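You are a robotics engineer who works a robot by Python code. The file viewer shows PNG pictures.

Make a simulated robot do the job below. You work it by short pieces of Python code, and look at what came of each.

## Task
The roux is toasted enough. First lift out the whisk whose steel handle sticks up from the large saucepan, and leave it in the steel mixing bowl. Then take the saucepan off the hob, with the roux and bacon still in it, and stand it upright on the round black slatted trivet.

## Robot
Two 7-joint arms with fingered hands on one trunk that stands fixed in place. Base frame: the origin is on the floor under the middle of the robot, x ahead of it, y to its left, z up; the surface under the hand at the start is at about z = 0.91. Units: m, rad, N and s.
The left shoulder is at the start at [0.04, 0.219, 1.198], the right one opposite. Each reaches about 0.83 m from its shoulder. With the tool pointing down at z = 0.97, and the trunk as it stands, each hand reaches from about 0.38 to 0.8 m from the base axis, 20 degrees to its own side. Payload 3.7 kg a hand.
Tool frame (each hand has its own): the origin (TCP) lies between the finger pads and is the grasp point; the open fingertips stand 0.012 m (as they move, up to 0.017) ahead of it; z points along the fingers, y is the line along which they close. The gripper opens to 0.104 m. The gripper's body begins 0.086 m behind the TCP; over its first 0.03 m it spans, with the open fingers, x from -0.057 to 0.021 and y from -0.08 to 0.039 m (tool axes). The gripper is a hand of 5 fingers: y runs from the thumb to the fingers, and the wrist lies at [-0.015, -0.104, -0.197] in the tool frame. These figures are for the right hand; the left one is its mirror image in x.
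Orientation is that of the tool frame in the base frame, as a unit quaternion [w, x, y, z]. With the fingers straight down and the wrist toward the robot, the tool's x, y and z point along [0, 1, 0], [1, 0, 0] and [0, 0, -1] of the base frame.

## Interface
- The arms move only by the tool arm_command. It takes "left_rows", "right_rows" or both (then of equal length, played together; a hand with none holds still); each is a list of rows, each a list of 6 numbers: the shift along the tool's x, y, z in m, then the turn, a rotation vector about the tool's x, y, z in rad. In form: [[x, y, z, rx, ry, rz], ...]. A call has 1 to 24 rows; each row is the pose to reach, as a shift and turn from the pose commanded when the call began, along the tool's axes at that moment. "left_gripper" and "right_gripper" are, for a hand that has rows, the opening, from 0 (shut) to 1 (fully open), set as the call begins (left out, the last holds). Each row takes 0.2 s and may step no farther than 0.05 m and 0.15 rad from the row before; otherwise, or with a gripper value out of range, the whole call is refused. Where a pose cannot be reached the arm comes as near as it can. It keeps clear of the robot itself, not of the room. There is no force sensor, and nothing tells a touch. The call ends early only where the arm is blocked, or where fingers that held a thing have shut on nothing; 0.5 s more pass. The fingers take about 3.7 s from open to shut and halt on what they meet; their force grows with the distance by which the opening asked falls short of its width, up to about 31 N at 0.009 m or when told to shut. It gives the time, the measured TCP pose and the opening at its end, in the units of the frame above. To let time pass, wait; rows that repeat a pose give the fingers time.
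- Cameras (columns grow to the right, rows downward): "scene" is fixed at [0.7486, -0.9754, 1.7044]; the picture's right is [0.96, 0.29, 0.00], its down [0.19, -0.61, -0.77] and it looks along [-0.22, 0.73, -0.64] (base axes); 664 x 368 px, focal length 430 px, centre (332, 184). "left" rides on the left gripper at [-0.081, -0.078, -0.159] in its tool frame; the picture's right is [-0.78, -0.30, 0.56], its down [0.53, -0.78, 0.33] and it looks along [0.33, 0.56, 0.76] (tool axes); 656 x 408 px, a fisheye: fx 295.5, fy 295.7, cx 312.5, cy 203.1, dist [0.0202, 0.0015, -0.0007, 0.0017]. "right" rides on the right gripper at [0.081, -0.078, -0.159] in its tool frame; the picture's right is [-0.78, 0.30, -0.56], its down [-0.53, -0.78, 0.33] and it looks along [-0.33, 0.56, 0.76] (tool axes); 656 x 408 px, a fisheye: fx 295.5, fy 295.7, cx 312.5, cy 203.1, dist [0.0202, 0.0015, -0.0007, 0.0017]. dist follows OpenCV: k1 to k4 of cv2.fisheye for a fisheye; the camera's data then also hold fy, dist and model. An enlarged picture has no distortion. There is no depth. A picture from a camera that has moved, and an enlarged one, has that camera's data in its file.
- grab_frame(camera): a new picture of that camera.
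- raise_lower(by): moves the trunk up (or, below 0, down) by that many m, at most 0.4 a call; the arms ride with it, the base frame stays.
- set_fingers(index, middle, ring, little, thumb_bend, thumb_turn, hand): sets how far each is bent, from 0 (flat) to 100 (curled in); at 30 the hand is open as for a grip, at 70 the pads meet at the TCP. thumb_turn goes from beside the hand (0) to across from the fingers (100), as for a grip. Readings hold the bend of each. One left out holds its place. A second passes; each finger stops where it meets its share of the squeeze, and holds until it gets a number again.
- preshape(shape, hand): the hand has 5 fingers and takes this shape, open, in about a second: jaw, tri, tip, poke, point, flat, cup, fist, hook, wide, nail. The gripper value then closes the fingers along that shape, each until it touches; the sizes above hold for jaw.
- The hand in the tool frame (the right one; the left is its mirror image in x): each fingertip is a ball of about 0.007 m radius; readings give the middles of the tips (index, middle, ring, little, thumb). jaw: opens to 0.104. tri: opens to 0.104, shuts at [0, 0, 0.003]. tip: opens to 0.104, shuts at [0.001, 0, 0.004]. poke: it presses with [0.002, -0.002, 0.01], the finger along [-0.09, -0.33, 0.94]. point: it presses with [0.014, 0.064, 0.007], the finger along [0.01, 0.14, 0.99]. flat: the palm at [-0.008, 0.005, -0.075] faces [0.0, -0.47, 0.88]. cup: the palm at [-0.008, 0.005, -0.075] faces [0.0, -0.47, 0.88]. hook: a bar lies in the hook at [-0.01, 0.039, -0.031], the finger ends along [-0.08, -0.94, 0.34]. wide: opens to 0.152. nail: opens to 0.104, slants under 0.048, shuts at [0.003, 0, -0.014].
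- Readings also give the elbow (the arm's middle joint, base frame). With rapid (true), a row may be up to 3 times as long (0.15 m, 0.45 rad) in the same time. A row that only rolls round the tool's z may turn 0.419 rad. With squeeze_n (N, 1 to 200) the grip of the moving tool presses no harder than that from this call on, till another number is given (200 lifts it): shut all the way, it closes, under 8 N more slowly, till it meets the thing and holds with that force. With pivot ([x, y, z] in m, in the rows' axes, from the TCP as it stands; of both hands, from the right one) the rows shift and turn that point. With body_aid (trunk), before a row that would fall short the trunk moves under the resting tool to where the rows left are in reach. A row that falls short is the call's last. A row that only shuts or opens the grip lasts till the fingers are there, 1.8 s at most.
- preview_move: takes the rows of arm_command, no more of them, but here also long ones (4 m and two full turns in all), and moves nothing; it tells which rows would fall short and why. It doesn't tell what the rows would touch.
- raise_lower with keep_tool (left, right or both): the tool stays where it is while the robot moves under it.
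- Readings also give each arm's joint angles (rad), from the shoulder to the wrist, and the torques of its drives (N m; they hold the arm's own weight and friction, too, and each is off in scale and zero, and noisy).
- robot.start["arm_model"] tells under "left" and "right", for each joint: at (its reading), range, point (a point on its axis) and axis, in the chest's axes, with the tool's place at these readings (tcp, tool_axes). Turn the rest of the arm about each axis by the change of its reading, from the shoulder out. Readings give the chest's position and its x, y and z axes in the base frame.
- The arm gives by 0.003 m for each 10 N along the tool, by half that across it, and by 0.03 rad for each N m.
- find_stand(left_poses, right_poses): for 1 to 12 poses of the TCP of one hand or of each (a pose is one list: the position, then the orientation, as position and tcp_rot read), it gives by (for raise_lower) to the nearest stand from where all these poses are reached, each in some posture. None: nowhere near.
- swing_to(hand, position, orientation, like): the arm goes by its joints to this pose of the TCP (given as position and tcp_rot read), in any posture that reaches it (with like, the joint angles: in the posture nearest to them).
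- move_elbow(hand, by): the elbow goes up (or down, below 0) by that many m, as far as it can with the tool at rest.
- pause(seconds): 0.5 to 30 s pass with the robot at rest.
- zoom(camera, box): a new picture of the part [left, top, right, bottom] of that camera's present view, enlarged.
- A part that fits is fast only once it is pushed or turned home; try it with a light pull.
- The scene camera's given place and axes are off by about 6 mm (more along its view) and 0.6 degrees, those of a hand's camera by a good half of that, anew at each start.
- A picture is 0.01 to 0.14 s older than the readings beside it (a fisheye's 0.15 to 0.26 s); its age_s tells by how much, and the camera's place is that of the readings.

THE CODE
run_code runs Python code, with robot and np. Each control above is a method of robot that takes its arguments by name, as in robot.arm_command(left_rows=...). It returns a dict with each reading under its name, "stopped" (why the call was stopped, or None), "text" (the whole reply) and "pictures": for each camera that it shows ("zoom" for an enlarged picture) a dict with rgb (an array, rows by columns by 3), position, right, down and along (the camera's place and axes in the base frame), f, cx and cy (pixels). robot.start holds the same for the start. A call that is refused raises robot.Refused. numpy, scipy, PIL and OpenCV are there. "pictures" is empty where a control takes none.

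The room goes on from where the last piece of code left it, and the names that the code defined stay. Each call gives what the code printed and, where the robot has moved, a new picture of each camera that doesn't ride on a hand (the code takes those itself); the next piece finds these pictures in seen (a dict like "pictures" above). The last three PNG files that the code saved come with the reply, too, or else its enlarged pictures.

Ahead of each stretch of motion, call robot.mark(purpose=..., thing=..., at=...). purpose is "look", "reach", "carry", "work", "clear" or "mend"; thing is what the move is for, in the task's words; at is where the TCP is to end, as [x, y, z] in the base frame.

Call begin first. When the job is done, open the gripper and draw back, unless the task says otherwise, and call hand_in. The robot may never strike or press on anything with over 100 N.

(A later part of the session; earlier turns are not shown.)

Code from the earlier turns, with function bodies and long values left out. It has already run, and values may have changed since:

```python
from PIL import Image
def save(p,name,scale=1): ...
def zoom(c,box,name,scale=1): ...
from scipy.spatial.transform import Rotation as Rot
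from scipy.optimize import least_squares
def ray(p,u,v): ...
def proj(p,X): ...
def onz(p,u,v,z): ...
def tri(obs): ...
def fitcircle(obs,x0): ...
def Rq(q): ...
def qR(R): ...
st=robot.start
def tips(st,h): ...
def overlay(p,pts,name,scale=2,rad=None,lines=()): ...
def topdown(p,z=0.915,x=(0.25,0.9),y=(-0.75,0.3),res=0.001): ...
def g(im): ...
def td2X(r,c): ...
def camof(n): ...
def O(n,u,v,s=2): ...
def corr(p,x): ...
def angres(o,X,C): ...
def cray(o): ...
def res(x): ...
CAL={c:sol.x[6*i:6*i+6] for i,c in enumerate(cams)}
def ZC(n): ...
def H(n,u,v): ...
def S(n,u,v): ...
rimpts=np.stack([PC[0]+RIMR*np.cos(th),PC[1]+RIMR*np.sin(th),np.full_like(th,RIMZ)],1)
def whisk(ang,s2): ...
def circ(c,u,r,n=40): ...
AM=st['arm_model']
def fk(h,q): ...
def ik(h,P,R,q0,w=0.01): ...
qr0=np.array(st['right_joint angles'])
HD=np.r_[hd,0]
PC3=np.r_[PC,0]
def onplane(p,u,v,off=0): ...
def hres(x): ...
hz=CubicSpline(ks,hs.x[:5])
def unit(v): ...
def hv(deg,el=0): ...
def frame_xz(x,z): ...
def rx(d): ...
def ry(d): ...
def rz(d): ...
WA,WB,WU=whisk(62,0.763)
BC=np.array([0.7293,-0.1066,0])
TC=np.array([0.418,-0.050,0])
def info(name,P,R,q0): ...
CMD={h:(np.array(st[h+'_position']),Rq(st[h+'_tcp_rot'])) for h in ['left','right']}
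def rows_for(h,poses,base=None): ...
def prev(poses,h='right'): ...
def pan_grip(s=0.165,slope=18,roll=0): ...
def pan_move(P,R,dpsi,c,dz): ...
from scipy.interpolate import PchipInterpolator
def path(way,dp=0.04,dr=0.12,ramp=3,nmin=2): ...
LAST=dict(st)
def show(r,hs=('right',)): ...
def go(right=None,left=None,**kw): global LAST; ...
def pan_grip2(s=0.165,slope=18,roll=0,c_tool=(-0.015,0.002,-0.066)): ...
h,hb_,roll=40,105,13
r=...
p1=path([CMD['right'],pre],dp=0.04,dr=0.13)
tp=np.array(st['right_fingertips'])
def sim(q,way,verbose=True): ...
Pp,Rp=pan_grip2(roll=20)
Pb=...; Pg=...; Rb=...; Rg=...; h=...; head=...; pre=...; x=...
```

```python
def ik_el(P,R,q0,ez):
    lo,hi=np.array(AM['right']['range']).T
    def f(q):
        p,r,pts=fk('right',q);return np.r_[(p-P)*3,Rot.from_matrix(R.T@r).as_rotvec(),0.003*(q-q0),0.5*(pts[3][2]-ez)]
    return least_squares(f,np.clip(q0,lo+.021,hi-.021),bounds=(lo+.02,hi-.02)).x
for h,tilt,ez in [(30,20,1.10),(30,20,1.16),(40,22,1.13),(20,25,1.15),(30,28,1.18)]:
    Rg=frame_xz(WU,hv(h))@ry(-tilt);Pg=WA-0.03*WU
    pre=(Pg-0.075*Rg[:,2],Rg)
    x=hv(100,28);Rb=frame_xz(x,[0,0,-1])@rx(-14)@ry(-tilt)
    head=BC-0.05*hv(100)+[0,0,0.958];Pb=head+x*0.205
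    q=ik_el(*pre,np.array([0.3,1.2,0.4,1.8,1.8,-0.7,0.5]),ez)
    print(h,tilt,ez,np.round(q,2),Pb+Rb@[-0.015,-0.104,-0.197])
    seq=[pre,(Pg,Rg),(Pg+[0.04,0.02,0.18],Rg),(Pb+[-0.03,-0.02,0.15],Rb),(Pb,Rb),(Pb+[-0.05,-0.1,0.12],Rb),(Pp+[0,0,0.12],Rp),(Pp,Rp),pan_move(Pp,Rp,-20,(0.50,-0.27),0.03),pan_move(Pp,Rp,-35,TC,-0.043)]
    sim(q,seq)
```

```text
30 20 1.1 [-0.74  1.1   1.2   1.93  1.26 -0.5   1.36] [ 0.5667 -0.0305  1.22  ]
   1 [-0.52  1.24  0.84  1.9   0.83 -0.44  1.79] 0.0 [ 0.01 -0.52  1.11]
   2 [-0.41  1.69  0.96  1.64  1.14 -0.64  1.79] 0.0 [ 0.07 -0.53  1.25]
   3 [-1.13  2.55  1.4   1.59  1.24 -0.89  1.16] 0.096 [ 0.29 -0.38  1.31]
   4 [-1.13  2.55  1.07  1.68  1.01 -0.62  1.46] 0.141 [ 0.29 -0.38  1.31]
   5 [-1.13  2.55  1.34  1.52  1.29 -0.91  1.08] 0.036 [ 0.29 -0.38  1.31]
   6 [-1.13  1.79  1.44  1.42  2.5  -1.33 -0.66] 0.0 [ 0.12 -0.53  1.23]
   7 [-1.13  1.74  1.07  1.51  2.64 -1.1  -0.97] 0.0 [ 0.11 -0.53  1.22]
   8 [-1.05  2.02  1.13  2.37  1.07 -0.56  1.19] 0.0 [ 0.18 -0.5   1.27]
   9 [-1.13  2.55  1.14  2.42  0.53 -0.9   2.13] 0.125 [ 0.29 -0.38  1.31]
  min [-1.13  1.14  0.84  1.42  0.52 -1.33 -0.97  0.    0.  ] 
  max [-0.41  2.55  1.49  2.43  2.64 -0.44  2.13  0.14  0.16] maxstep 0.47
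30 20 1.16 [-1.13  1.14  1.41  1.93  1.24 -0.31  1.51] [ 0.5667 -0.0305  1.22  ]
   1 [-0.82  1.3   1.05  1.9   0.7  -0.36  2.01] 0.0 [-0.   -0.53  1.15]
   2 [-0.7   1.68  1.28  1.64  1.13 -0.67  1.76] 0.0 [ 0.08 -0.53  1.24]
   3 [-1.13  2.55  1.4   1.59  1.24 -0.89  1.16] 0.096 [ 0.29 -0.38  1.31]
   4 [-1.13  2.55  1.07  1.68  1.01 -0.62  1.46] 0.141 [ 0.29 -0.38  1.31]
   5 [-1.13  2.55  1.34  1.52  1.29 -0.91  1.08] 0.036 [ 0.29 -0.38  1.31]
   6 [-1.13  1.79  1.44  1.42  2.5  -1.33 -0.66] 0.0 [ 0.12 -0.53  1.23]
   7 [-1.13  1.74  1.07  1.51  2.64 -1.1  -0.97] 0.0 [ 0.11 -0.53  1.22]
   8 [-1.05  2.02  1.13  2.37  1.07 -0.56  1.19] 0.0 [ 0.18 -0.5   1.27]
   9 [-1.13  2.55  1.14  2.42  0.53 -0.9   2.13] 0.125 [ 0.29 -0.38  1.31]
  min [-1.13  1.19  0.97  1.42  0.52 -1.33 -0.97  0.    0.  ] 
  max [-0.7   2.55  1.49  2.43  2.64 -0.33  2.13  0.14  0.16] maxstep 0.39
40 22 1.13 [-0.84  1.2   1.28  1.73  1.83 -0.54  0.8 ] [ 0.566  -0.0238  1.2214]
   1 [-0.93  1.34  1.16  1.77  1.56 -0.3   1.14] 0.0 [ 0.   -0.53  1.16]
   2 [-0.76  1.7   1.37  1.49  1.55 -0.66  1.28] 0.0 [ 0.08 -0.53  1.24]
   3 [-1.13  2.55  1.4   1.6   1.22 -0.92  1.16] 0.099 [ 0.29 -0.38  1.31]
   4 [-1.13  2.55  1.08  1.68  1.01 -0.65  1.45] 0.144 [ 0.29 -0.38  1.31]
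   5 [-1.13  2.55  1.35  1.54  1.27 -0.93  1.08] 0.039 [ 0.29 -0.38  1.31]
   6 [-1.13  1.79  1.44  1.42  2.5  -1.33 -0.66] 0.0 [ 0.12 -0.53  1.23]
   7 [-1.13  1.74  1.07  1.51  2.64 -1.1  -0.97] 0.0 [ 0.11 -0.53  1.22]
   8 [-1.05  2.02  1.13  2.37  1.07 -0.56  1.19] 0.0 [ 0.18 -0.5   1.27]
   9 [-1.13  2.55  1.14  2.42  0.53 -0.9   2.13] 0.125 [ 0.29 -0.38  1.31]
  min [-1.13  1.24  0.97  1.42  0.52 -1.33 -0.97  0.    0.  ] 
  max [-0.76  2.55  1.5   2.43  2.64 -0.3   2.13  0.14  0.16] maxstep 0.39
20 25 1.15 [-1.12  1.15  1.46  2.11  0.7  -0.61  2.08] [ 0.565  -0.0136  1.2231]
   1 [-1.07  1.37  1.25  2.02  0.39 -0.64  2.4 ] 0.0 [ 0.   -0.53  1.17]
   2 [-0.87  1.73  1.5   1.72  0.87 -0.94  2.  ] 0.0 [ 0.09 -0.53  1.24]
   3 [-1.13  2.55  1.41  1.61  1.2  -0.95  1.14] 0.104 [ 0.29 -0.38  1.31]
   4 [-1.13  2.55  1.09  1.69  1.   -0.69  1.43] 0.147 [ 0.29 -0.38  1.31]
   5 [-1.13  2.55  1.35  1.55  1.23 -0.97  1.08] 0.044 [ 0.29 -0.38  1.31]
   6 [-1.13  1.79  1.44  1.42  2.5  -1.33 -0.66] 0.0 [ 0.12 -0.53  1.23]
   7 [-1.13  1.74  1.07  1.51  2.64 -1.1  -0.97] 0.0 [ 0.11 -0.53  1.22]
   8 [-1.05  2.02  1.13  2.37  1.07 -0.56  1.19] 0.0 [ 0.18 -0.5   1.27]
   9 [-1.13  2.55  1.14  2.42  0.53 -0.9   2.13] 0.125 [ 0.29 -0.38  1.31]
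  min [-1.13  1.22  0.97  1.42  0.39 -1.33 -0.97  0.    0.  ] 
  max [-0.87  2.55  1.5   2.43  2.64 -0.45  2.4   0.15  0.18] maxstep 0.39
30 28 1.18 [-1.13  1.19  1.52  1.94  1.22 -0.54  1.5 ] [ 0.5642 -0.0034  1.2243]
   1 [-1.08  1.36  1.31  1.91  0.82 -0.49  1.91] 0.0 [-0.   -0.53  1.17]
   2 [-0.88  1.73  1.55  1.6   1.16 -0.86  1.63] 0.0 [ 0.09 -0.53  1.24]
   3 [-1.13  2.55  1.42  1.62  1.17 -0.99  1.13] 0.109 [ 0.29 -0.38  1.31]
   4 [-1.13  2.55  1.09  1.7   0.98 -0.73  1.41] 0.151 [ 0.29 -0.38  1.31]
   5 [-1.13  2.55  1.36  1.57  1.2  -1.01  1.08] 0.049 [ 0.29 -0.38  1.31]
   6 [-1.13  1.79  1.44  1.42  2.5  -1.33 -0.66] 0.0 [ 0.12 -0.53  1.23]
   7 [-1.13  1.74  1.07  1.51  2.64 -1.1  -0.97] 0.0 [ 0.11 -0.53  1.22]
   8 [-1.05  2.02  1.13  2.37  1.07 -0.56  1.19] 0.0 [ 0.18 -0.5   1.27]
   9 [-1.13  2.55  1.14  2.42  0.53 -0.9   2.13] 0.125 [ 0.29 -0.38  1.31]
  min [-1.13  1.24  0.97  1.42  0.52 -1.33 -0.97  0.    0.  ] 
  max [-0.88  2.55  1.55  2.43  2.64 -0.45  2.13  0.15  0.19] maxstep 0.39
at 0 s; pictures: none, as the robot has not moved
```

```python
for h,tilt,ez in [(0,25,1.12),(0,25,1.17),(-10,28,1.17),(-10,28,1.21),(8,22,1.10)]:
    Rg=frame_xz(WU,hv(h))@ry(-tilt);Pg=WA-0.03*WU
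    pre=(Pg-0.06*Rg[:,2],Rg)
    x=hv(105,28);Rb=frame_xz(x,[0,0,-1])@rx(-14)@ry(-tilt)
    head=BC-0.05*hv(105)+[0,0,0.958];Pb=head+x*0.205
    q=ik_el(*pre,np.array([1.2,1.2,-0.6,2.1,0.6,-1.0,2.2]),ez)
    print(h,tilt,ez,np.round(q,2),Pg+Rg@[-0.015,-0.104,-0.197],Pb+Rb@[-0.015,-0.104,-0.197])
    seq=[pre,(Pg,Rg),(Pg+[0.04,0.02,0.18],Rg),(Pb+[-0.03,-0.02,0.15],Rb),(Pb,Rb),(Pb+[-0.05,-0.1,0.12],Rb),(Pp+[0,0,0.12],Rp),(Pp,Rp),pan_move(Pp,Rp,-20,(0.50,-0.27),0.03),pan_move(Pp,Rp,-35,TC,-0.043)]
    sim(q,seq)
```

```text
0 25 1.12 [ 2.61  1.89 -2.27  2.3   0.24 -1.26  2.47] [ 0.3089 -0.4112  1.2279] [ 0.5575 -0.0283  1.2231]
   1 [ 2.56  1.64 -2.42  2.13  0.17 -1.2   2.75] 0.0 [ 0.05 -0.54  1.18]
   2 [ 2.71  1.22 -2.25  1.8   0.64 -1.24  2.56] 0.0 [ 0.1  -0.51  1.31]
   3 [ 2.15  0.13 -2.04  1.07  1.68 -0.87  0.88] 0.0 [ 0.31 -0.25  1.37]
   4 [ 1.91  0.04 -2.19  1.02  1.46 -0.64  1.1 ] 0.0 [ 0.34 -0.22  1.29]
   5 [ 2.21  0.38 -2.14  1.37  1.58 -0.76  0.96] 0.0 [ 0.29 -0.32  1.37]
   6 [ 2.07  1.35 -1.78  1.42  2.52 -1.32 -0.68] 0.0 [ 0.12 -0.53  1.24]
   7 [ 1.85  1.41 -1.89  1.51  2.59 -1.11 -0.94] 0.0 [ 0.11 -0.53  1.21]
   8 [ 1.94  1.15 -1.84  2.38  1.09 -0.62  1.13] 0.0 [ 0.18 -0.5   1.25]
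   9 [ 1.59  0.09 -1.73  2.16  0.47 -1.48  2.04] 0.0 [ 0.36 -0.23  1.2 ]
  min [ 1.59  0.04 -2.42  1.02  0.17 -1.48 -0.94  0.    0.  ] 
  max [ 2.71  1.77 -1.71  2.43  2.59 -0.51  2.75  0.    0.  ] maxstep 0.35
0 25 1.17 [ 2.03  1.8  -1.8   2.3   0.24 -1.22  2.66] [ 0.3089 -0.4112  1.2279] [ 0.5575 -0.0283  1.2231]
   1 [ 1.99  1.62 -1.87  2.13  0.17 -1.2   2.79] 0.0 [ 0.05 -0.54  1.2 ]
   2 [ 2.24  1.28 -1.66  1.8   0.56 -1.34  2.41] 0.0 [ 0.13 -0.52  1.27]
   3 [ 2.    0.18 -1.74  1.07  1.41 -1.04  0.87] 0.0 [ 0.33 -0.26  1.33]
   4 [ 1.76  0.11 -1.86  1.02  1.2  -0.82  1.04] 0.0 [ 0.35 -0.24  1.25]
   5 [ 2.    0.45 -1.79  1.37  1.35 -0.98  0.93] 0.0 [ 0.31 -0.34  1.32]
   6 [ 1.81  1.35 -1.45  1.42  2.44 -1.36 -0.63] 0.0 [ 0.12 -0.53  1.22]
   7 [ 1.58  1.42 -1.57  1.51  2.53 -1.14 -0.9 ] 0.0 [ 0.11 -0.53  1.2 ]
   8 [ 1.69  1.16 -1.56  2.38  1.12 -0.72  1.05] 0.0 [ 0.18 -0.5   1.22]
   9 [ 1.44  0.11 -1.62  2.16  0.4  -1.54  1.9 ] 0.0 [ 0.35 -0.23  1.16]
  min [ 1.44  0.11 -1.87  1.02  0.17 -1.54 -0.9   0.    0.  ] 
  max [ 2.24  1.71 -1.45  2.43  2.53 -0.59  2.79  0.    0.  ] maxstep 0.31
-10 28 1.17 [ 2.82  1.68 -2.54  2.32  0.25 -1.59  2.68] [ 0.3312 -0.379   1.2398] [ 0.5558 -0.0182  1.2243]
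   1 [ 2.62  1.43 -2.55  2.12  0.27 -1.46  2.94] 0.0 [ 0.08 -0.53  1.24]
   2 [ 2.73  1.06 -2.33  1.75  0.71 -1.42  2.71] 0.0 [ 0.12 -0.49  1.35]
   3 [ 2.16  0.1  -2.06  1.05  1.66 -0.9   0.88] 0.0 [ 0.31 -0.24  1.37]
   4 [ 1.92  0.01 -2.21  1.    1.45 -0.68  1.1 ] 0.0 [ 0.34 -0.21  1.3 ]
   5 [ 2.22  0.35 -2.16  1.37  1.56 -0.79  0.97] 0.0 [ 0.29 -0.31  1.37]
   6 [ 2.09  1.35 -1.8   1.42  2.53 -1.32 -0.68] 0.0 [ 0.12 -0.53  1.24]
   7 [ 1.87  1.41 -1.91  1.51  2.6  -1.11 -0.95] 0.0 [ 0.11 -0.53  1.21]
   8 [ 1.96  1.15 -1.86  2.38  1.09 -0.61  1.14] 0.0 [ 0.18 -0.5   1.25]
   9 [ 1.6   0.09 -1.73  2.16  0.47 -1.47  2.05] 0.0 [ 0.36 -0.23  1.2 ]
  min [ 1.6   0.01 -2.55  1.    0.26 -1.53 -0.95  0.    0.  ] 
  max [ 2.73  1.55 -1.72  2.43  2.6  -0.51  2.94  0.    0.  ] maxstep 0.35
-10 28 1.21 [ 1.23  1.64 -1.02  2.32  0.3  -1.56  2.81] [ 0.3312 -0.379   1.2398] [ 0.5558 -0.0182  1.2243]
   1 [ 1.21  1.48 -1.05  2.12  0.21 -1.5   2.78] 0.0 [ 0.09 -0.53  1.19]
   2 [ 1.66  1.09 -0.91  1.75  0.3  -1.68  2.25] 0.0 [ 0.2  -0.49  1.23]
   3 [ 1.76  0.14 -1.26  1.05  0.99 -1.31  0.76] 0.0 [ 0.35 -0.25  1.27]
   4 [ 1.52  0.1  -1.38  1.    0.82 -1.08  0.86] 0.0 [ 0.36 -0.23  1.19]
   5 [ 1.68  0.42 -1.26  1.37  1.   -1.31  0.79] 0.0 [ 0.33 -0.33  1.24]
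   6 [ 1.3   1.29 -0.79  1.42  2.26 -1.46 -0.52] 0.0 [ 0.14 -0.52  1.19]
   7 [ 1.    1.38 -0.88  1.51  2.38 -1.21 -0.81] 0.0 [ 0.11 -0.53  1.17]
   8 [ 1.17  1.09 -0.97  2.38  1.14 -0.95  0.91] 0.0 [ 0.19 -0.49  1.15]
   9 [ 1.12  0.09 -1.38  2.16  0.24 -1.65  1.57] 0.0 [ 0.33 -0.23  1.06]
  min [ 0.99  0.09 -1.38  1.    0.21 -1.68 -0.81  0.    0.  ] 
  max [ 1.76  1.56 -0.79  2.43  2.38 -0.73  2.8   0.    0.  ] maxstep 0.26
8 22 1.1 [ 2.51  1.99 -2.15  2.24  0.31 -0.96  2.34] [ 0.2956 -0.4403  1.2176] [ 0.5594 -0.0383  1.2214]
   1 [ 2.55  1.76 -2.37  2.1   0.15 -0.96  2.63] 0.0 [ 0.02 -0.53  1.15]
   2 [ 2.69  1.33 -2.2   1.81  0.64 -1.06  2.44] 0.0 [ 0.09 -0.52  1.28]
   3 [ 2.15  0.16 -2.04  1.08  1.71 -0.83  0.88] 0.0 [ 0.31 -0.25  1.36]
   4 [ 1.91  0.06 -2.19  1.03  1.49 -0.6   1.1 ] 0.0 [ 0.34 -0.22  1.29]
   5 [ 2.2   0.4  -2.14  1.37  1.62 -0.73  0.94] 0.0 [ 0.29 -0.33  1.37]
   6 [ 2.06  1.35 -1.77  1.42  2.52 -1.32 -0.67] 0.0 [ 0.12 -0.53  1.24]
   7 [ 1.85  1.41 -1.88  1.51  2.59 -1.11 -0.94] 0.0 [ 0.11 -0.53  1.21]
   8 [ 1.94  1.15 -1.84  2.38  1.09 -0.62  1.13] 0.0 [ 0.18 -0.5   1.25]
   9 [ 1.59  0.09 -1.72  2.16  0.47 -1.48  2.04] 0.0 [ 0.36 -0.23  1.2 ]
  min [ 1.59  0.06 -2.37  1.03  0.15 -1.48 -0.94  0.    0.  ] 
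  max [ 2.69  1.92 -1.71  2.43  2.59 -0.52  2.63  0.    0.  ] maxstep 0.35
at 0 s; pictures: none, as the robot has not moved
```

```python
def segdist(P,a,b):
    P=np.atleast_2d(P);t=np.clip((P-a)@(b-a)/((b-a)@(b-a)),0,1);return np.linalg.norm(P-a-np.outer(t,b-a),axis=1)
HPTS=np.array([PC3+HD*s+[0,0,float(hz(s))] for s in np.linspace(0.1,0.295,20)])
HANDPTS=np.vstack([tp,[[0.081,-0.078,-0.159],[-0.015,-0.104,-0.197],[0.02,0.04,-0.086],[-0.057,0.04,-0.086],[0.02,-0.06,-0.086],[-0.057,-0.06,-0.1]]])
def clear(q):
    P,R,pts=fk('right',q);Hh=P+HANDPTS@R.T
    return dict(arm_h=min(segdist(HPTS,pts[1],pts[3]).min(),segdist(HPTS,pts[3],pts[5]).min()),
      hand_h=np.linalg.norm(Hh[:,None]-HPTS[None],axis=2).min(),hand_w=segdist(Hh,WB,WA+0.02*WU).min(),hand_rim=np.linalg.norm(Hh[:,None]-rimpts[None],axis=2).min())
def wgrip(d,zhint,tilt,roll=0): return frame_xz(d,zhint)@rx(-roll)@ry(tilt)
for h,tilt,ez in [(-55,30,1.2),(-60,32,1.2),(-65,32,1.21)]:
    Rg=wgrip(-WU,hv(h),tilt);Pg=WA-0.032*WU
    print('z',Rg[:,2],'d in tool',Rg.T@-WU)
    pre=(Pg-0.07*Rg[:,2],Rg)
    d=hv(55,-28);Rb=wgrip(d,[0,0,-1],tilt,5)
    head=BC+0.05*hv(55)+[0,0,0.958];Pb=head-d*0.203
    q=ik_el(*pre,np.array([1.9,1.4,-1.5,2.1,0.6,-1.0,-0.3]),ez)
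    print(h,tilt,ez,np.round(q,2),Pg+Rg@[-0.015,-0.104,-0.197],Pb+Rb@[-0.015,-0.104,-0.197])
    seq=[pre,(Pg,Rg),(Pg+[0.04,0.02,0.18],Rg),(Pb+[-0.03,-0.02,0.15],Rb),(Pb,Rb),(Pb+[-0.05,-0.06,0.12],Rb),(Pp+[0,0,0.12],Rp),(Pp,Rp),pan_move(Pp,Rp,-20,(0.50,-0.27),0.03),pan_move(Pp,Rp,-35,TC,-0.043)]
    qs=sim(q,seq)
    cs=[clear(a[:7]) for a in qs[:45]];print({k:round(min(c[k] for c in cs),3) for k in cs[0]})
    for t in np.linspace(0,1,9):
        qq=qr0+(q-qr0)*t;P,R,pts=fk('right',qq);print('   ',np.round(P,2),round(segdist(P,CMD['right'][0],pre[0])[0],2),{k:round(float(v),3) for k,v in clear(qq).items()})
```

```text
z [ 0.5829 -0.7615 -0.2834] d in tool [0.866 0.    0.5  ]
-55 30 1.2 [ 1.89  1.64 -1.51  2.28  0.6  -1.04 -0.15] [ 0.3074 -0.431   1.2711] [ 0.5435 -0.1665  1.2411]
   1 [ 1.84  1.62 -1.57  2.06  0.55 -0.82 -0.19] 0.0 [ 0.04 -0.54  1.2 ]
   2 [ 2.11  1.23 -1.39  1.66  0.92 -1.11 -0.58] 0.0 [ 0.14 -0.51  1.27]
   3 [ 1.78  0.52 -1.27  1.29  0.93 -1.75  1.16] 0.0 [ 0.32 -0.36  1.26]
   4 [ 1.53  0.51 -1.36  1.31  0.79 -1.54  1.32] 0.0 [ 0.33 -0.36  1.19]
   5 [ 1.72  0.68 -1.26  1.46  0.94 -1.73  1.18] 0.0 [ 0.29 -0.41  1.24]
   6 [ 1.34  1.3  -0.84  1.42  2.28 -1.45 -0.53] 0.0 [ 0.14 -0.52  1.19]
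   7 [ 1.05  1.39 -0.94  1.51  2.4  -1.2  -0.82] 0.0 [ 0.11 -0.53  1.17]
   8 [ 1.21  1.1  -1.02  2.38  1.14 -0.93  0.92] 0.0 [ 0.19 -0.5   1.15]
   9 [ 1.14  0.09 -1.4   2.16  0.25 -1.65  1.59] 0.0 [ 0.33 -0.23  1.07]
  min [ 1.04  0.09 -1.57  1.29  0.25 -1.75 -0.82  0.    0.  ] 
  max [ 2.11  1.64 -0.84  2.43  2.4  -0.72  1.59  0.    0.  ] maxstep 0.26
{'arm_h': np.float64(0.058), 'hand_h': np.float64(0.078), 'hand_w': np.float64(0.041), 'hand_rim': np.float64(0.087)}
    [ 0.26 -0.33  1.28] 0.0 {'arm_h': 0.339, 'hand_h': 0.137, 'hand_w': 0.22, 'hand_rim': 0.262}
    [ 0.28 -0.26  1.29] 0.08 {'arm_h': 0.339, 'hand_h': 0.141, 'hand_w': 0.246, 'hand_rim': 0.279}
    [ 0.3  -0.21  1.35] 0.15 {'arm_h': 0.338, 'hand_h': 0.18, 'hand_w': 0.266, 'hand_rim': 0.311}
    [ 0.31 -0.21  1.42] 0.2 {'arm_h': 0.319, 'hand_h': 0.2, 'hand_w': 0.292, 'hand_rim': 0.33}
    [ 0.35 -0.26  1.47] 0.23 {'arm_h': 0.293, 'hand_h': 0.229, 'hand_w': 0.267, 'hand_rim': 0.343}
    [ 0.39 -0.33  1.48] 0.23 {'arm_h': 0.265, 'hand_h': 0.247, 'hand_w': 0.211, 'hand_rim': 0.311}
    [ 0.44 -0.4   1.44] 0.19 {'arm_h': 0.238, 'hand_h': 0.198, 'hand_w': 0.182, 'hand_rim': 0.249}
    [ 0.47 -0.45  1.34] 0.11 {'arm_h': 0.211, 'hand_h': 0.133, 'hand_w': 0.104, 'hand_rim': 0.217}
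    [ 0.46 -0.46  1.24] 0.0 {'arm_h': 0.186, 'hand_h': 0.087, 'hand_w': 0.075, 'hand_rim': 0.12}
z [ 0.5181 -0.79   -0.3277] d in tool [ 0.848  -0.      0.5299]
-60 32 1.2 [ 1.52  1.56 -1.12  2.26  0.59 -1.18 -0.08] [ 0.3153 -0.4184  1.2775] [ 0.5399 -0.1723  1.2402]
   1 [ 1.46  1.58 -1.18  2.06  0.54 -0.93 -0.1 ] 0.0 [ 0.06 -0.54  1.2 ]
   2 [ 1.84  1.15 -1.02  1.64  0.79 -1.29 -0.57] 0.0 [ 0.18 -0.5   1.25]
   3 [ 1.58  0.45 -0.89  1.31  0.64 -1.88  1.02] 0.0 [ 0.33 -0.34  1.21]
   4 [ 1.31  0.45 -0.97  1.33  0.53 -1.65  1.16] 0.0 [ 0.33 -0.34  1.13]
   5 [ 1.48  0.6  -0.86  1.48  0.67 -1.87  1.03] 0.0 [ 0.31 -0.39  1.19]
   6 [ 0.99  1.06 -0.17  1.42  1.95 -1.71 -0.38] 0.0 [ 0.18 -0.49  1.13]
   7 [ 0.55  1.06 -0.03  1.51  1.95 -1.53 -0.59] 0.0 [ 0.14 -0.5   1.08]
   8 [ 0.74  0.77 -0.41  2.38  1.09 -1.34  0.7 ] 0.0 [ 0.21 -0.43  1.04]
   9 [ 0.8  -0.01 -1.16  2.16  0.04 -1.7   1.22] 0.0 [ 0.27 -0.2   0.98]
  min [ 0.43 -0.01 -1.18  1.31  0.04 -1.88 -0.59  0.    0.  ] 
  max [ 1.84  1.58  0.    2.43  1.96 -0.93  1.22  0.    0.  ] maxstep 0.17
{'arm_h': np.float64(0.008), 'hand_h': np.float64(0.065), 'hand_w': np.float64(0.038), 'hand_rim': np.float64(0.087)}
    [ 0.26 -0.33  1.28] 0.0 {'arm_h': 0.339, 'hand_h': 0.137, 'hand_w': 0.22, 'hand_rim': 0.262}
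    [ 0.29 -0.25  1.3 ] 0.09 {'arm_h': 0.338, 'hand_h': 0.146, 'hand_w': 0.248, 'hand_rim': 0.282}
    [ 0.3  -0.2   1.36] 0.16 {'arm_h': 0.338, 'hand_h': 0.192, 'hand_w': 0.272, 'hand_rim': 0.316}
    [ 0.32 -0.2   1.43] 0.21 {'arm_h': 0.317, 'hand_h': 0.212, 'hand_w': 0.302, 'hand_rim': 0.34}
    [ 0.35 -0.25  1.49] 0.25 {'arm_h': 0.29, 'hand_h': 0.245, 'hand_w': 0.277, 'hand_rim': 0.354}
    [ 0.4  -0.33  1.5 ] 0.25 {'arm_h': 0.263, 'hand_h': 0.26, 'hand_w': 0.208, 'hand_rim': 0.312}
    [ 0.45 -0.4   1.44] 0.2 {'arm_h': 0.236, 'hand_h': 0.192, 'hand_w': 0.179, 'hand_rim': 0.247}
    [ 0.48 -0.44  1.35] 0.11 {'arm_h': 0.209, 'hand_h': 0.124, 'hand_w': 0.102, 'hand_rim': 0.223}
    [ 0.47 -0.46  1.24] 0.0 {'arm_h': 0.183, 'hand_h': 0.079, 'hand_w': 0.074, 'hand_rim': 0.124}
z [ 0.453  -0.8239 -0.3405] d in tool [0.848  0.     0.5299]
-65 32 1.21 [ 1.7   1.48 -1.3   2.25  0.53 -1.31 -0.  ] [ 0.3237 -0.4039  1.278 ] [ 0.5399 -0.1723  1.2402]
   1 [ 1.63  1.53 -1.36  2.07  0.48 -1.05 -0.02] 0.0 [ 0.07 -0.54  1.21]
   2 [ 1.97  1.13 -1.2   1.64  0.74 -1.31 -0.45] 0.0 [ 0.18 -0.5   1.26]
   3 [ 1.65  0.5  -1.03  1.31  0.76 -1.83  1.09] 0.0 [ 0.32 -0.36  1.23]
   4 [ 1.39  0.49 -1.11  1.33  0.63 -1.61  1.23] 0.0 [ 0.32 -0.35  1.16]
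   5 [ 1.56  0.65 -1.    1.48  0.78 -1.81  1.1 ] 0.0 [ 0.3  -0.4   1.21]
   6 [ 1.08  1.19 -0.43  1.42  2.11 -1.58 -0.44] 0.0 [ 0.16 -0.51  1.16]
   7 [ 0.67  1.27 -0.4   1.51  2.21 -1.32 -0.71] 0.0 [ 0.12 -0.52  1.13]
   8 [ 0.91  0.96 -0.65  2.38  1.13 -1.13  0.81] 0.0 [ 0.2  -0.47  1.09]
   9 [ 0.95  0.04 -1.26  2.16  0.13 -1.69  1.39] 0.0 [ 0.3  -0.21  1.02]
  min [ 0.6   0.04 -1.36  1.31  0.13 -1.84 -0.71  0.    0.  ] 
  max [ 1.97  1.53 -0.39  2.43  2.21 -0.87  1.39  0.    0.  ] maxstep 0.22
{'arm_h': np.float64(0.027), 'hand_h': np.float64(0.054), 'hand_w': np.float64(0.036), 'hand_rim': np.float64(0.087)}
    [ 0.26 -0.33  1.28] 0.0 {'arm_h': 0.339, 'hand_h': 0.137, 'hand_w': 0.22, 'hand_rim': 0.262}
    [ 0.29 -0.25  1.3 ] 0.09 {'arm_h': 0.338, 'hand_h': 0.148, 'hand_w': 0.246, 'hand_rim': 0.281}
    [ 0.3  -0.21  1.37] 0.16 {'arm_h': 0.337, 'hand_h': 0.196, 'hand_w': 0.269, 'hand_rim': 0.315}
    [ 0.32 -0.21  1.45] 0.22 {'arm_h': 0.313, 'hand_h': 0.217, 'hand_w': 0.297, 'hand_rim': 0.339}
    [ 0.36 -0.26  1.5 ] 0.25 {'arm_h': 0.284, 'hand_h': 0.252, 'hand_w': 0.27, 'hand_rim': 0.352}
    [ 0.41 -0.34  1.5 ] 0.25 {'arm_h': 0.255, 'hand_h': 0.255, 'hand_w': 0.198, 'hand_rim': 0.301}
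    [ 0.46 -0.41  1.44] 0.2 {'arm_h': 0.226, 'hand_h': 0.18, 'hand_w': 0.173, 'hand_rim': 0.237}
    [ 0.48 -0.45  1.35] 0.11 {'arm_h': 0.2, 'hand_h': 0.112, 'hand_w': 0.093, 'hand_rim': 0.218}
    [ 0.47 -0.46  1.24] 0.0 {'arm_h': 0.175, 'hand_h': 0.069, 'hand_w': 0.074, 'hand_rim': 0.126}
at 0 s; pictures: none, as the robot has not moved
```

```python
def ik_q1(P,R,q0,q1):
    lo,hi=np.array(AM['right']['range']).T
    def f(q):
        p,r,pts=fk('right',q);return np.r_[(p-P)*3,Rot.from_matrix(R.T@r).as_rotvec(),0.002*(q-q0),0.1*(q[0]-q1)]
    return least_squares(f,np.clip(q0,lo+.021,hi-.021),bounds=(lo+.02,hi-.02)).x
for h,tilt,q1 in [(-58,32,2.2),(-58,32,2.4)]:
  Rg=wgrip(-WU,hv(h),tilt);Pg=WA-0.032*WU
  for off,dt in [((0,0,0.04),0),((-0.03,0.02,0.06),0),((-0.02,0.02,0.09),-15),((-0.01,0.0,0.08),-20)]:
    pre=(Pg-0.08*Rg[:,2]+off,Rg@ry(dt))
    q=ik_q1(*pre,np.array([q1,1.5,-1.9,2.1,0.6,-1.0,-0.3]),q1)
    QQ=[qr0+(q-qr0)*t for t in np.linspace(0,1,21)]
    cs=[clear(a) for a in QQ]
    print(q1,off,dt,pre[0],np.round(q,2),'dev',round(max(segdist(fk('right',a)[0],CMD['right'][0],pre[0])[0] for a in QQ),3),{k:round(float(min(c[k] for c in cs)),3) for k in cs[0]})
  d=hv(60,-28);Rb=wgrip(d,[0,0,-1],tilt,5)
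  head=BC+0.05*hv(60)+[0,0,0.958];Pb=head-d*0.203
  seq=[pre,(Pg,Rg),(Pg+[0.04,0.02,0.18],Rg),(Pb+[-0.03,-0.02,0.15],Rb),(Pb,Rb),(Pb+[-0.05,-0.06,0.12],Rb),(Pp+[0,0,0.12],Rp),(Pp,Rp),pan_move(Pp,Rp,-20,(0.50,-0.27),0.03),pan_move(Pp,Rp,-35,TC,-0.043)]
  qs=sim(q,seq)
  cs=[clear(a[:7]) for a in qs[:45]];print({k:round(float(min(c[k] for c in cs)),3) for k in cs[0]})
```

```text
2.2 (0, 0, 0.04) 0 [ 0.4623 -0.4553  1.2816] [ 2.2   1.53 -1.64  2.23  0.75 -1.22 -0.19] dev 0.263 {'arm_h': 0.225, 'hand_h': 0.119, 'hand_w': 0.084, 'hand_rim': 0.166}
2.2 (-0.03, 0.02, 0.06) 0 [ 0.4323 -0.4353  1.3016] [ 2.2   1.52 -1.51  2.3   0.84 -1.35 -0.2 ] dev 0.277 {'arm_h': 0.252, 'hand_h': 0.137, 'hand_w': 0.114, 'hand_rim': 0.192}
2.2 (-0.02, 0.02, 0.09) -15 [ 0.4423 -0.4353  1.3316] [ 2.2   1.49 -1.59  2.34  0.55 -1.32 -0.22] dev 0.254 {'arm_h': 0.23, 'hand_h': 0.125, 'hand_w': 0.123, 'hand_rim': 0.22}
2.2 (-0.01, 0.0, 0.08) -20 [ 0.4523 -0.4553  1.3216] [ 2.2   1.54 -1.71  2.33  0.38 -1.21 -0.21] dev 0.237 {'arm_h': 0.203, 'hand_h': 0.103, 'hand_w': 0.104, 'hand_rim': 0.208}
   1 [ 2.1   1.59 -1.81  2.06  0.57 -0.89 -0.15] 0.0 [ 0.05 -0.54  1.2 ]
   2 [ 2.32  1.21 -1.65  1.64  0.95 -1.1  -0.47] 0.0 [ 0.14 -0.51  1.29]
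   3 [ 1.92  0.59 -1.52  1.28  1.14 -1.54  1.14] 0.0 [ 0.3  -0.38  1.3 ]
   4 [ 1.68  0.56 -1.62  1.3   0.98 -1.32  1.32] 0.0 [ 0.32 -0.37  1.23]
   5 [ 1.89  0.74 -1.53  1.44  1.13 -1.5   1.16] 0.0 [ 0.27 -0.42  1.28]
   6 [ 1.61  1.34 -1.21  1.42  2.38 -1.39 -0.59] 0.0 [ 0.13 -0.52  1.21]
   7 [ 1.37  1.42 -1.33  1.51  2.48 -1.16 -0.87] 0.0 [ 0.11 -0.53  1.19]
   8 [ 1.5   1.15 -1.34  2.38  1.13 -0.8   1.  ] 0.0 [ 0.19 -0.5   1.19]
   9 [ 1.32  0.11 -1.53  2.16  0.35 -1.59  1.78] 0.0 [ 0.35 -0.23  1.12]
  min [ 1.32  0.11 -1.81  1.28  0.35 -1.59 -0.87  0.    0.  ] 
  max [ 2.32  1.6  -1.21  2.43  2.48 -0.65  1.78  0.    0.  ] maxstep 0.29
{'arm_h': 0.09, 'hand_h': 0.089, 'hand_w': 0.039, 'hand_rim': 0.087}
2.4 (0, 0, 0.04) 0 [ 0.4623 -0.4553  1.2816] [ 2.4   1.52 -1.85  2.23  0.75 -1.21 -0.19] dev 0.26 {'arm_h': 0.225, 'hand_h': 0.119, 'hand_w': 0.084, 'hand_rim': 0.166}
2.4 (-0.03, 0.02, 0.06) 0 [ 0.4323 -0.4353  1.3016] [ 2.4   1.52 -1.71  2.3   0.84 -1.34 -0.2 ] dev 0.274 {'arm_h': 0.252, 'hand_h': 0.137, 'hand_w': 0.114, 'hand_rim': 0.192}
2.4 (-0.02, 0.02, 0.09) -15 [ 0.4423 -0.4353  1.3316] [ 2.4   1.48 -1.8   2.34  0.55 -1.31 -0.2 ] dev 0.25 {'arm_h': 0.231, 'hand_h': 0.125, 'hand_w': 0.123, 'hand_rim': 0.22}
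2.4 (-0.01, 0.0, 0.08) -20 [ 0.4523 -0.4553  1.3216] [ 2.4   1.54 -1.91  2.33  0.38 -1.21 -0.2 ] dev 0.234 {'arm_h': 0.203, 'hand_h': 0.103, 'hand_w': 0.104, 'hand_rim': 0.208}
   1 [ 2.3   1.6  -2.01  2.06  0.57 -0.9  -0.16] 0.0 [ 0.05 -0.54  1.2 ]
   2 [ 2.48  1.2  -1.86  1.64  0.98 -1.05 -0.43] 0.0 [ 0.13 -0.51  1.3 ]
   3 [ 2.03  0.58 -1.71  1.28  1.27 -1.44  1.18] 0.0 [ 0.29 -0.38  1.32]
   4 [ 1.79  0.55 -1.81  1.3   1.09 -1.23  1.38] 0.0 [ 0.31 -0.37  1.26]
   5 [ 2.01  0.74 -1.73  1.44  1.23 -1.41  1.2 ] 0.0 [ 0.26 -0.42  1.3 ]
   6 [ 1.79  1.35 -1.43  1.42  2.44 -1.36 -0.62] 0.0 [ 0.13 -0.53  1.22]
   7 [ 1.56  1.42 -1.55  1.51  2.52 -1.14 -0.9 ] 0.0 [ 0.11 -0.53  1.2 ]
   8 [ 1.67  1.16 -1.54  2.38  1.12 -0.73  1.05] 0.0 [ 0.18 -0.5   1.21]
   9 [ 1.43  0.11 -1.61  2.16  0.4  -1.55  1.89] 0.0 [ 0.35 -0.23  1.15]
  min [ 1.43  0.11 -2.01  1.28  0.4  -1.55 -0.9   0.    0.  ] 
  max [ 2.48  1.6  -1.43  2.43  2.52 -0.6   1.89  0.    0.  ] maxstep 0.31
{'arm_h': 0.11, 'hand_h': 0.089, 'hand_w': 0.039, 'hand_rim': 0.087}
at 0 s; pictures: none, as the robot has not moved
```

```python
h,tilt=-58,32
Rg=wgrip(-WU,hv(h),tilt);Pg=WA-0.032*WU
pre=(Pg-0.07*Rg[:,2],Rg)
qpre=ik_q1(*pre,np.array([2.35,1.5,-1.9,2.1,0.6,-1.0,-0.3]),2.35);print(qpre)
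for qe in [[2.35,1.66,-2.0,2.25,0.3,-0.65,-0.5],[2.35,1.66,-2.05,2.27,0.2,-0.8,-0.3],[2.35,1.64,-2.05,2.28,0.1,-0.9,-0.2],[2.35,1.6,-2.0,2.28,0.0,-0.9,-0.2]]:
    qe=np.array(qe);P,R,pts=fk('right',qe)
    QQ=[qr0+(qe-qr0)*t for t in np.linspace(0,1,21)];cs=[clear(a) for a in QQ]
    print(qe,P,'wrist',pts[5],'z',R[:,2],'rot to pre',round(np.degrees(Rot.from_matrix(R.T@Rg).magnitude())),'dev',round(max(segdist(fk('right',a)[0],CMD['right'][0],P)[0] for a in QQ),3),{k:round(float(min(c[k] for c in cs)),3) for k in cs[0]})
zoom('scene',[0,0,260,145],'s_arm',2)
```

```text
[ 2.35    1.5902 -1.9398  2.2652  0.6178 -1.1291 -0.1196]
[ 2.35  1.66 -2.    2.25  0.3  -0.65 -0.5 ] [ 0.4913 -0.4325  1.3089] wrist [ 0.2738 -0.3896  1.2786] z [ 0.7515 -0.606   0.2608] rot to pre 40 dev 0.186 {'arm_h': 0.177, 'hand_h': 0.108, 'hand_w': 0.07, 'hand_rim': 0.178}
[ 2.35  1.66 -2.05  2.27  0.2  -0.8  -0.3 ] [ 0.486  -0.4559  1.2857] wrist [ 0.2751 -0.3841  1.2656] z [ 0.6752 -0.7203  0.1591] rot to pre 30 dev 0.191 {'arm_h': 0.164, 'hand_h': 0.094, 'hand_w': 0.055, 'hand_rim': 0.162}
[ 2.35  1.64 -2.05  2.28  0.1  -0.9  -0.2 ] [ 0.4785 -0.4665  1.2989] wrist [ 0.2758 -0.3773  1.2674] z [ 0.6033 -0.7764  0.1823] rot to pre 30 dev 0.194 {'arm_h': 0.162, 'hand_h': 0.091, 'hand_w': 0.066, 'hand_rim': 0.171}
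[ 2.35  1.6  -2.    2.28  0.   -0.9  -0.2 ] [ 0.4736 -0.4529  1.3467] wrist [ 0.2761 -0.3687  1.2838] z [ 0.575  -0.7497  0.3277] rot to pre 38 dev 0.186 {'arm_h': 0.172, 'hand_h': 0.102, 'hand_w': 0.1, 'hand_rim': 0.195}
s_arm (368, 664, 3) {'position': array([ 0.7486, -0.9754,  1.7044]), 'right': array([0.9572, 0.2894, 0.    ]), 'down': array([ 0.1857, -0.6143, -0.7669]), 'along': array([-0.2219,  0.7341, -0.6418]), 'f': 1091.5, 'cx': 842.6, 'cy': 467.0, 'age_s': 0.109}
at 0 s; pictures: s_arm.png
```

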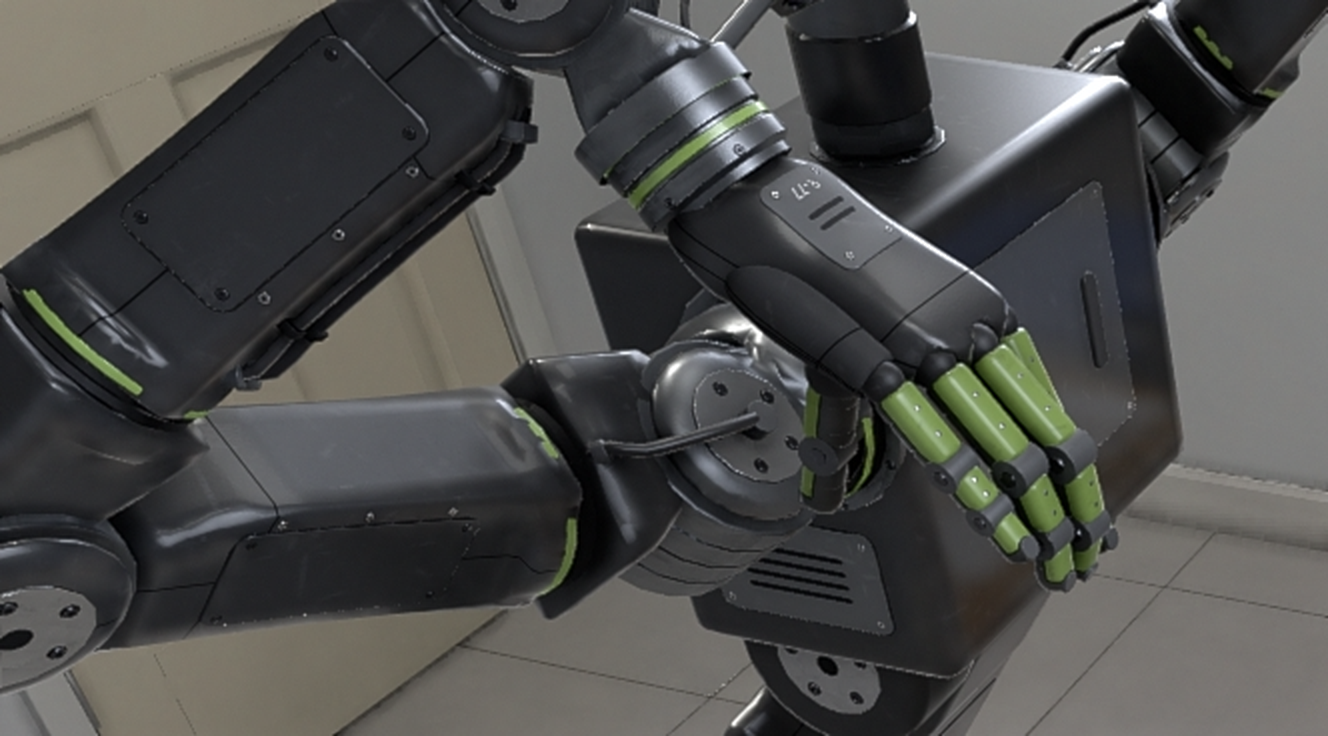

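```python
qe=np.array([2.35,1.61,-2.02,2.30,0.04,-0.87,-0.23]);P,R,_=fk('right',qe);print(P,clear(qe))
robot.mark(purpose='reach',thing='whisk',at=[float(a) for a in Pg])
r=robot.preshape(shape='tri',hand='right');print(r['right_fingertips'],r['right_bend'])
try:
    r=robot.swing_to(hand='right',position=[float(a) for a in P],orientation=[float(a) for a in qR(R)],like=[float(a) for a in qe])
    CMD['right']=(P,R);LAST=r;print(r['text']);show(r)
    def grab(c): return corr(robot.grab_frame(camera=c)['pictures'][c],CAL[c])
    def wlines(A,B): 
        u=unit(A-B);return [[A,B-u*0.155]]+[circ(B-u*s,u,r) for s,r in [(.06,.025),(.12,.034)]]+[circ(A,u,.0117),circ(B,u,.0117)]
    pr=grab('right');overlay(pr,[],'a.png',2,lines=wlines(WA,WB)+[rimpts])
except robot.Refused as e: print('refused',e)
```

```text
[ 0.4772 -0.4415  1.3304] {'arm_h': np.float64(0.16693012712488967), 'hand_h': np.float64(0.09451297122557185), 'hand_w': np.float64(0.08969074593364176), 'hand_rim': np.float64(0.19647482763251717)}
[[0.0091, 0.0582, 0.0033], [-0.0094, 0.0592, 0.0042], [-0.0248, -0.0074, -0.0508], [-0.0357, -0.0089, -0.0563], [-0.0001, -0.0593, 0.0007]] [31.0, 30.0, 92.0, 92.0, 30.0, 97.0]
refused it found no way there; nothing moved
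at 1 s; pictures: scene
```

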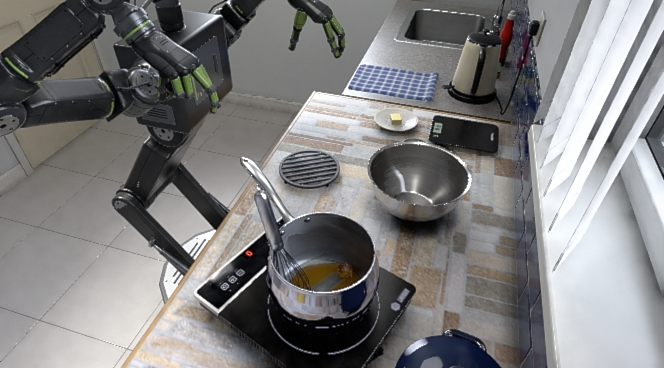

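```python
LAST=r
for t in np.linspace(0,1,11):
    qq=qr0+(qe-qr0)*t;P_,R_,pts=fk('right',qq);print(np.round(P_,3),round(segdist(P_,CMD['right'][0],P)[0],3),np.round(pts[5],2))
zoom('scene',[160,60,240,125],'s_rh2');overlay(ZC('s_rh2'),tips(r,'right'),'a.png',2,0.007)
zoom('right',[300,130,440,270],'r_rh2');overlay(ZC('r_rh2'),tips(r,'right'),'b.png',2,0.007)
```

```text
[ 0.265 -0.333  1.277] 0.004 [ 0.16 -0.35  1.47]
[ 0.285 -0.288  1.283] 0.05 [ 0.17 -0.37  1.45]
[ 0.302 -0.251  1.31 ] 0.096 [ 0.18 -0.39  1.43]
[ 0.317 -0.231  1.351] 0.137 [ 0.19 -0.4   1.41]
[ 0.333 -0.232  1.397] 0.168 [ 0.2  -0.41  1.39]
[ 0.353 -0.254  1.436] 0.184 [ 0.21 -0.41  1.36]
[ 0.378 -0.291  1.457] 0.183 [ 0.23 -0.41  1.34]
[ 0.408 -0.334  1.456] 0.161 [ 0.24 -0.4   1.32]
[ 0.439 -0.376  1.432] 0.12 [ 0.25 -0.39  1.31]
[ 0.464 -0.412  1.388] 0.065 [ 0.27 -0.38  1.29]
[ 0.477 -0.441  1.33 ] 0.0 [ 0.27 -0.37  1.28]
s_rh2 (368, 664, 3) {'position': array([ 0.7486, -0.9754,  1.7044]), 'right': array([0.9572, 0.2894, 0.    ]), 'down': array([ 0.1857, -0.6143, -0.7669]), 'along': array([-0.2219,  0.7341, -0.6418]), 'f': 2434.8, 'cx': 1079.3, 'cy': 702.0, 'age_s': 0.075}
r_rh2 (656, 656, 3) {'position': array([ 0.189 , -0.2537,  1.433 ]), 'right': array([ 0.2977, -0.7777,  0.5538]), 'down': array([-0.7775, -0.534 , -0.332 ]), 'along': array([ 0.554 , -0.3317, -0.7636]), 'f': 1280.2, 'cx': 55.9, 'cy': 343.0, 'age_s': 0.18}
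at 1 s; pictures: a.png, r_rh2.png, b.png
```

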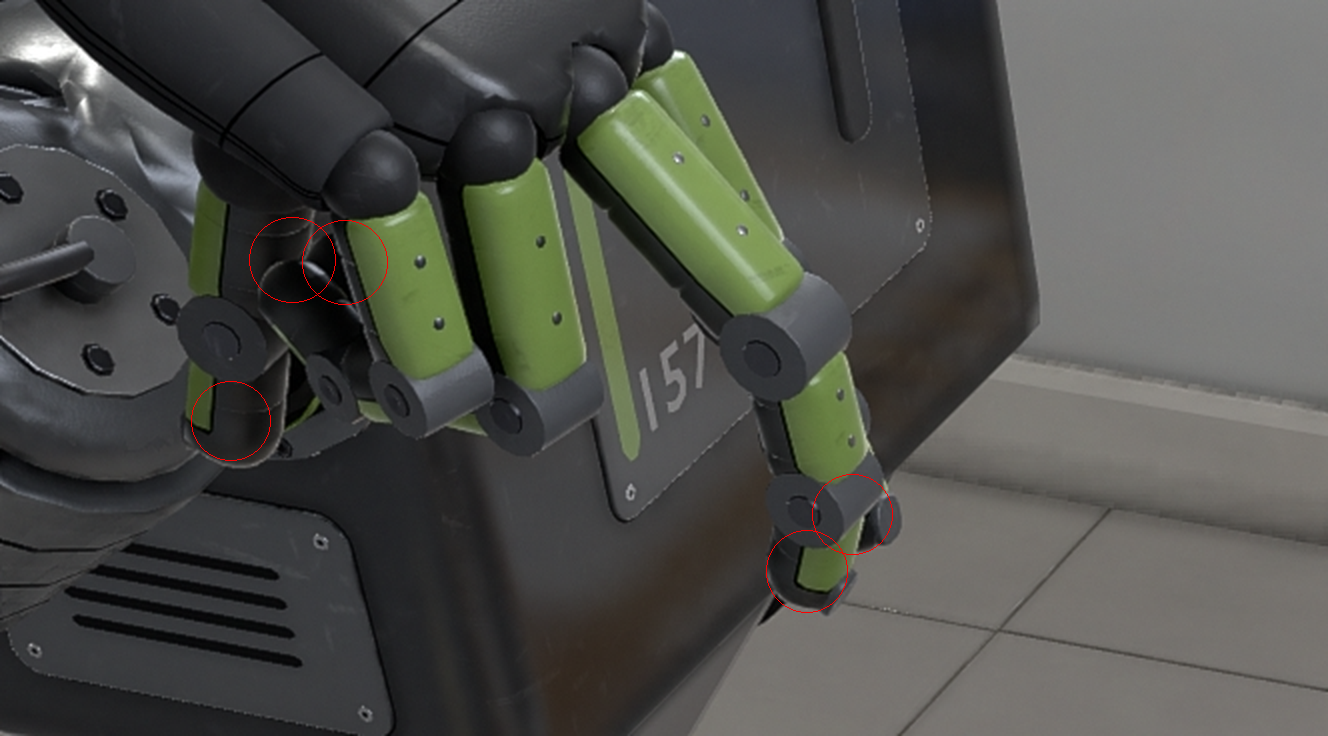

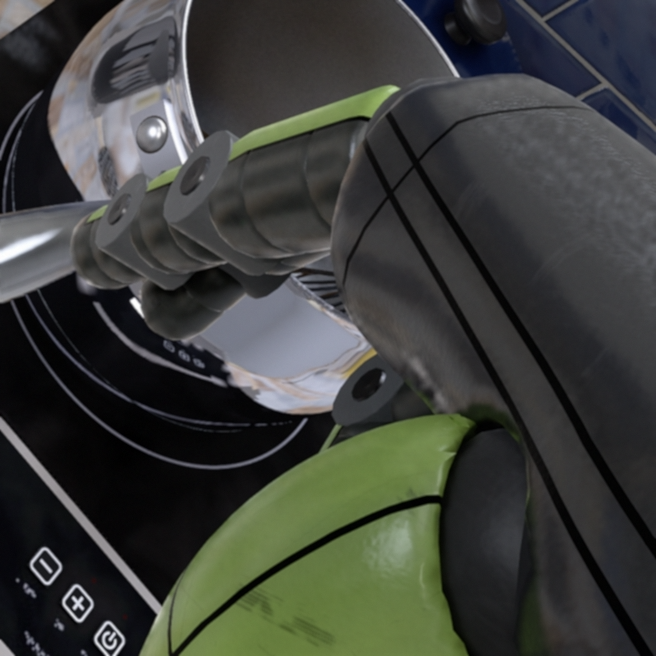

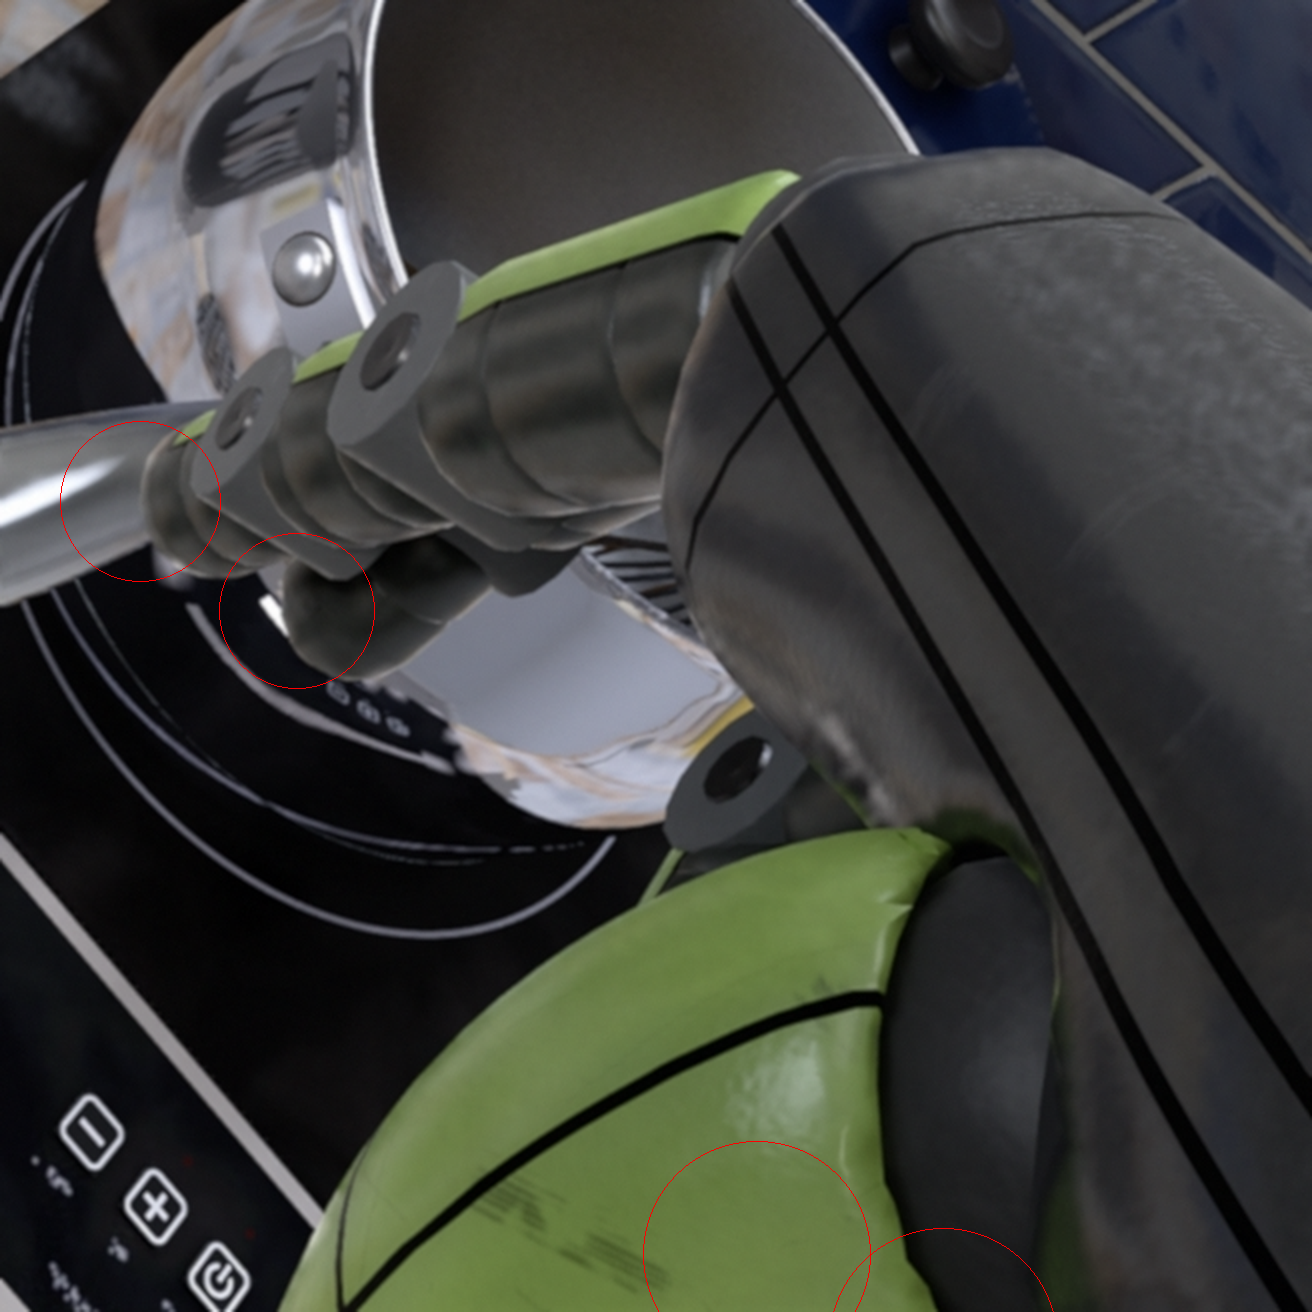

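```python
zoom('right',[255,160,420,365],'r_f');overlay(ZC('r_f'),tips(r,'right')[[0,1,4]],'a.png',2,0.007)
zoom('left',[240,160,375,365],'l_f');overlay(ZC('l_f'),tips(r,'left')[[0,1,2,4]],'b.png',2,0.007)
Image.open('a.png').save('a2.png');Image.open('b.png').save('b2.png')
import os
for f in ['a.png','b.png','r_f.png','l_f.png']: os.remove(f)
```

```text
r_f (656, 656, 3) {'position': array([ 0.189 , -0.2537,  1.433 ]), 'right': array([ 0.2977, -0.7777,  0.5538]), 'down': array([-0.7775, -0.534 , -0.332 ]), 'along': array([ 0.554 , -0.3317, -0.7636]), 'f': 831.9, 'cx': 242.9, 'cy': 127.4, 'age_s': 0.18}
l_f (656, 656, 3) {'position': array([ 0.3497, -0.0971,  1.4328]), 'right': array([-0.2963, -0.7766, -0.556 ]), 'down': array([-0.7782,  0.5338, -0.3309]), 'along': array([ 0.5538,  0.3346, -0.7624]), 'f': 854.2, 'cx': 344.7, 'cy': 127.7, 'age_s': 0.237}
at 1 s; pictures: a2.png, b2.png
```

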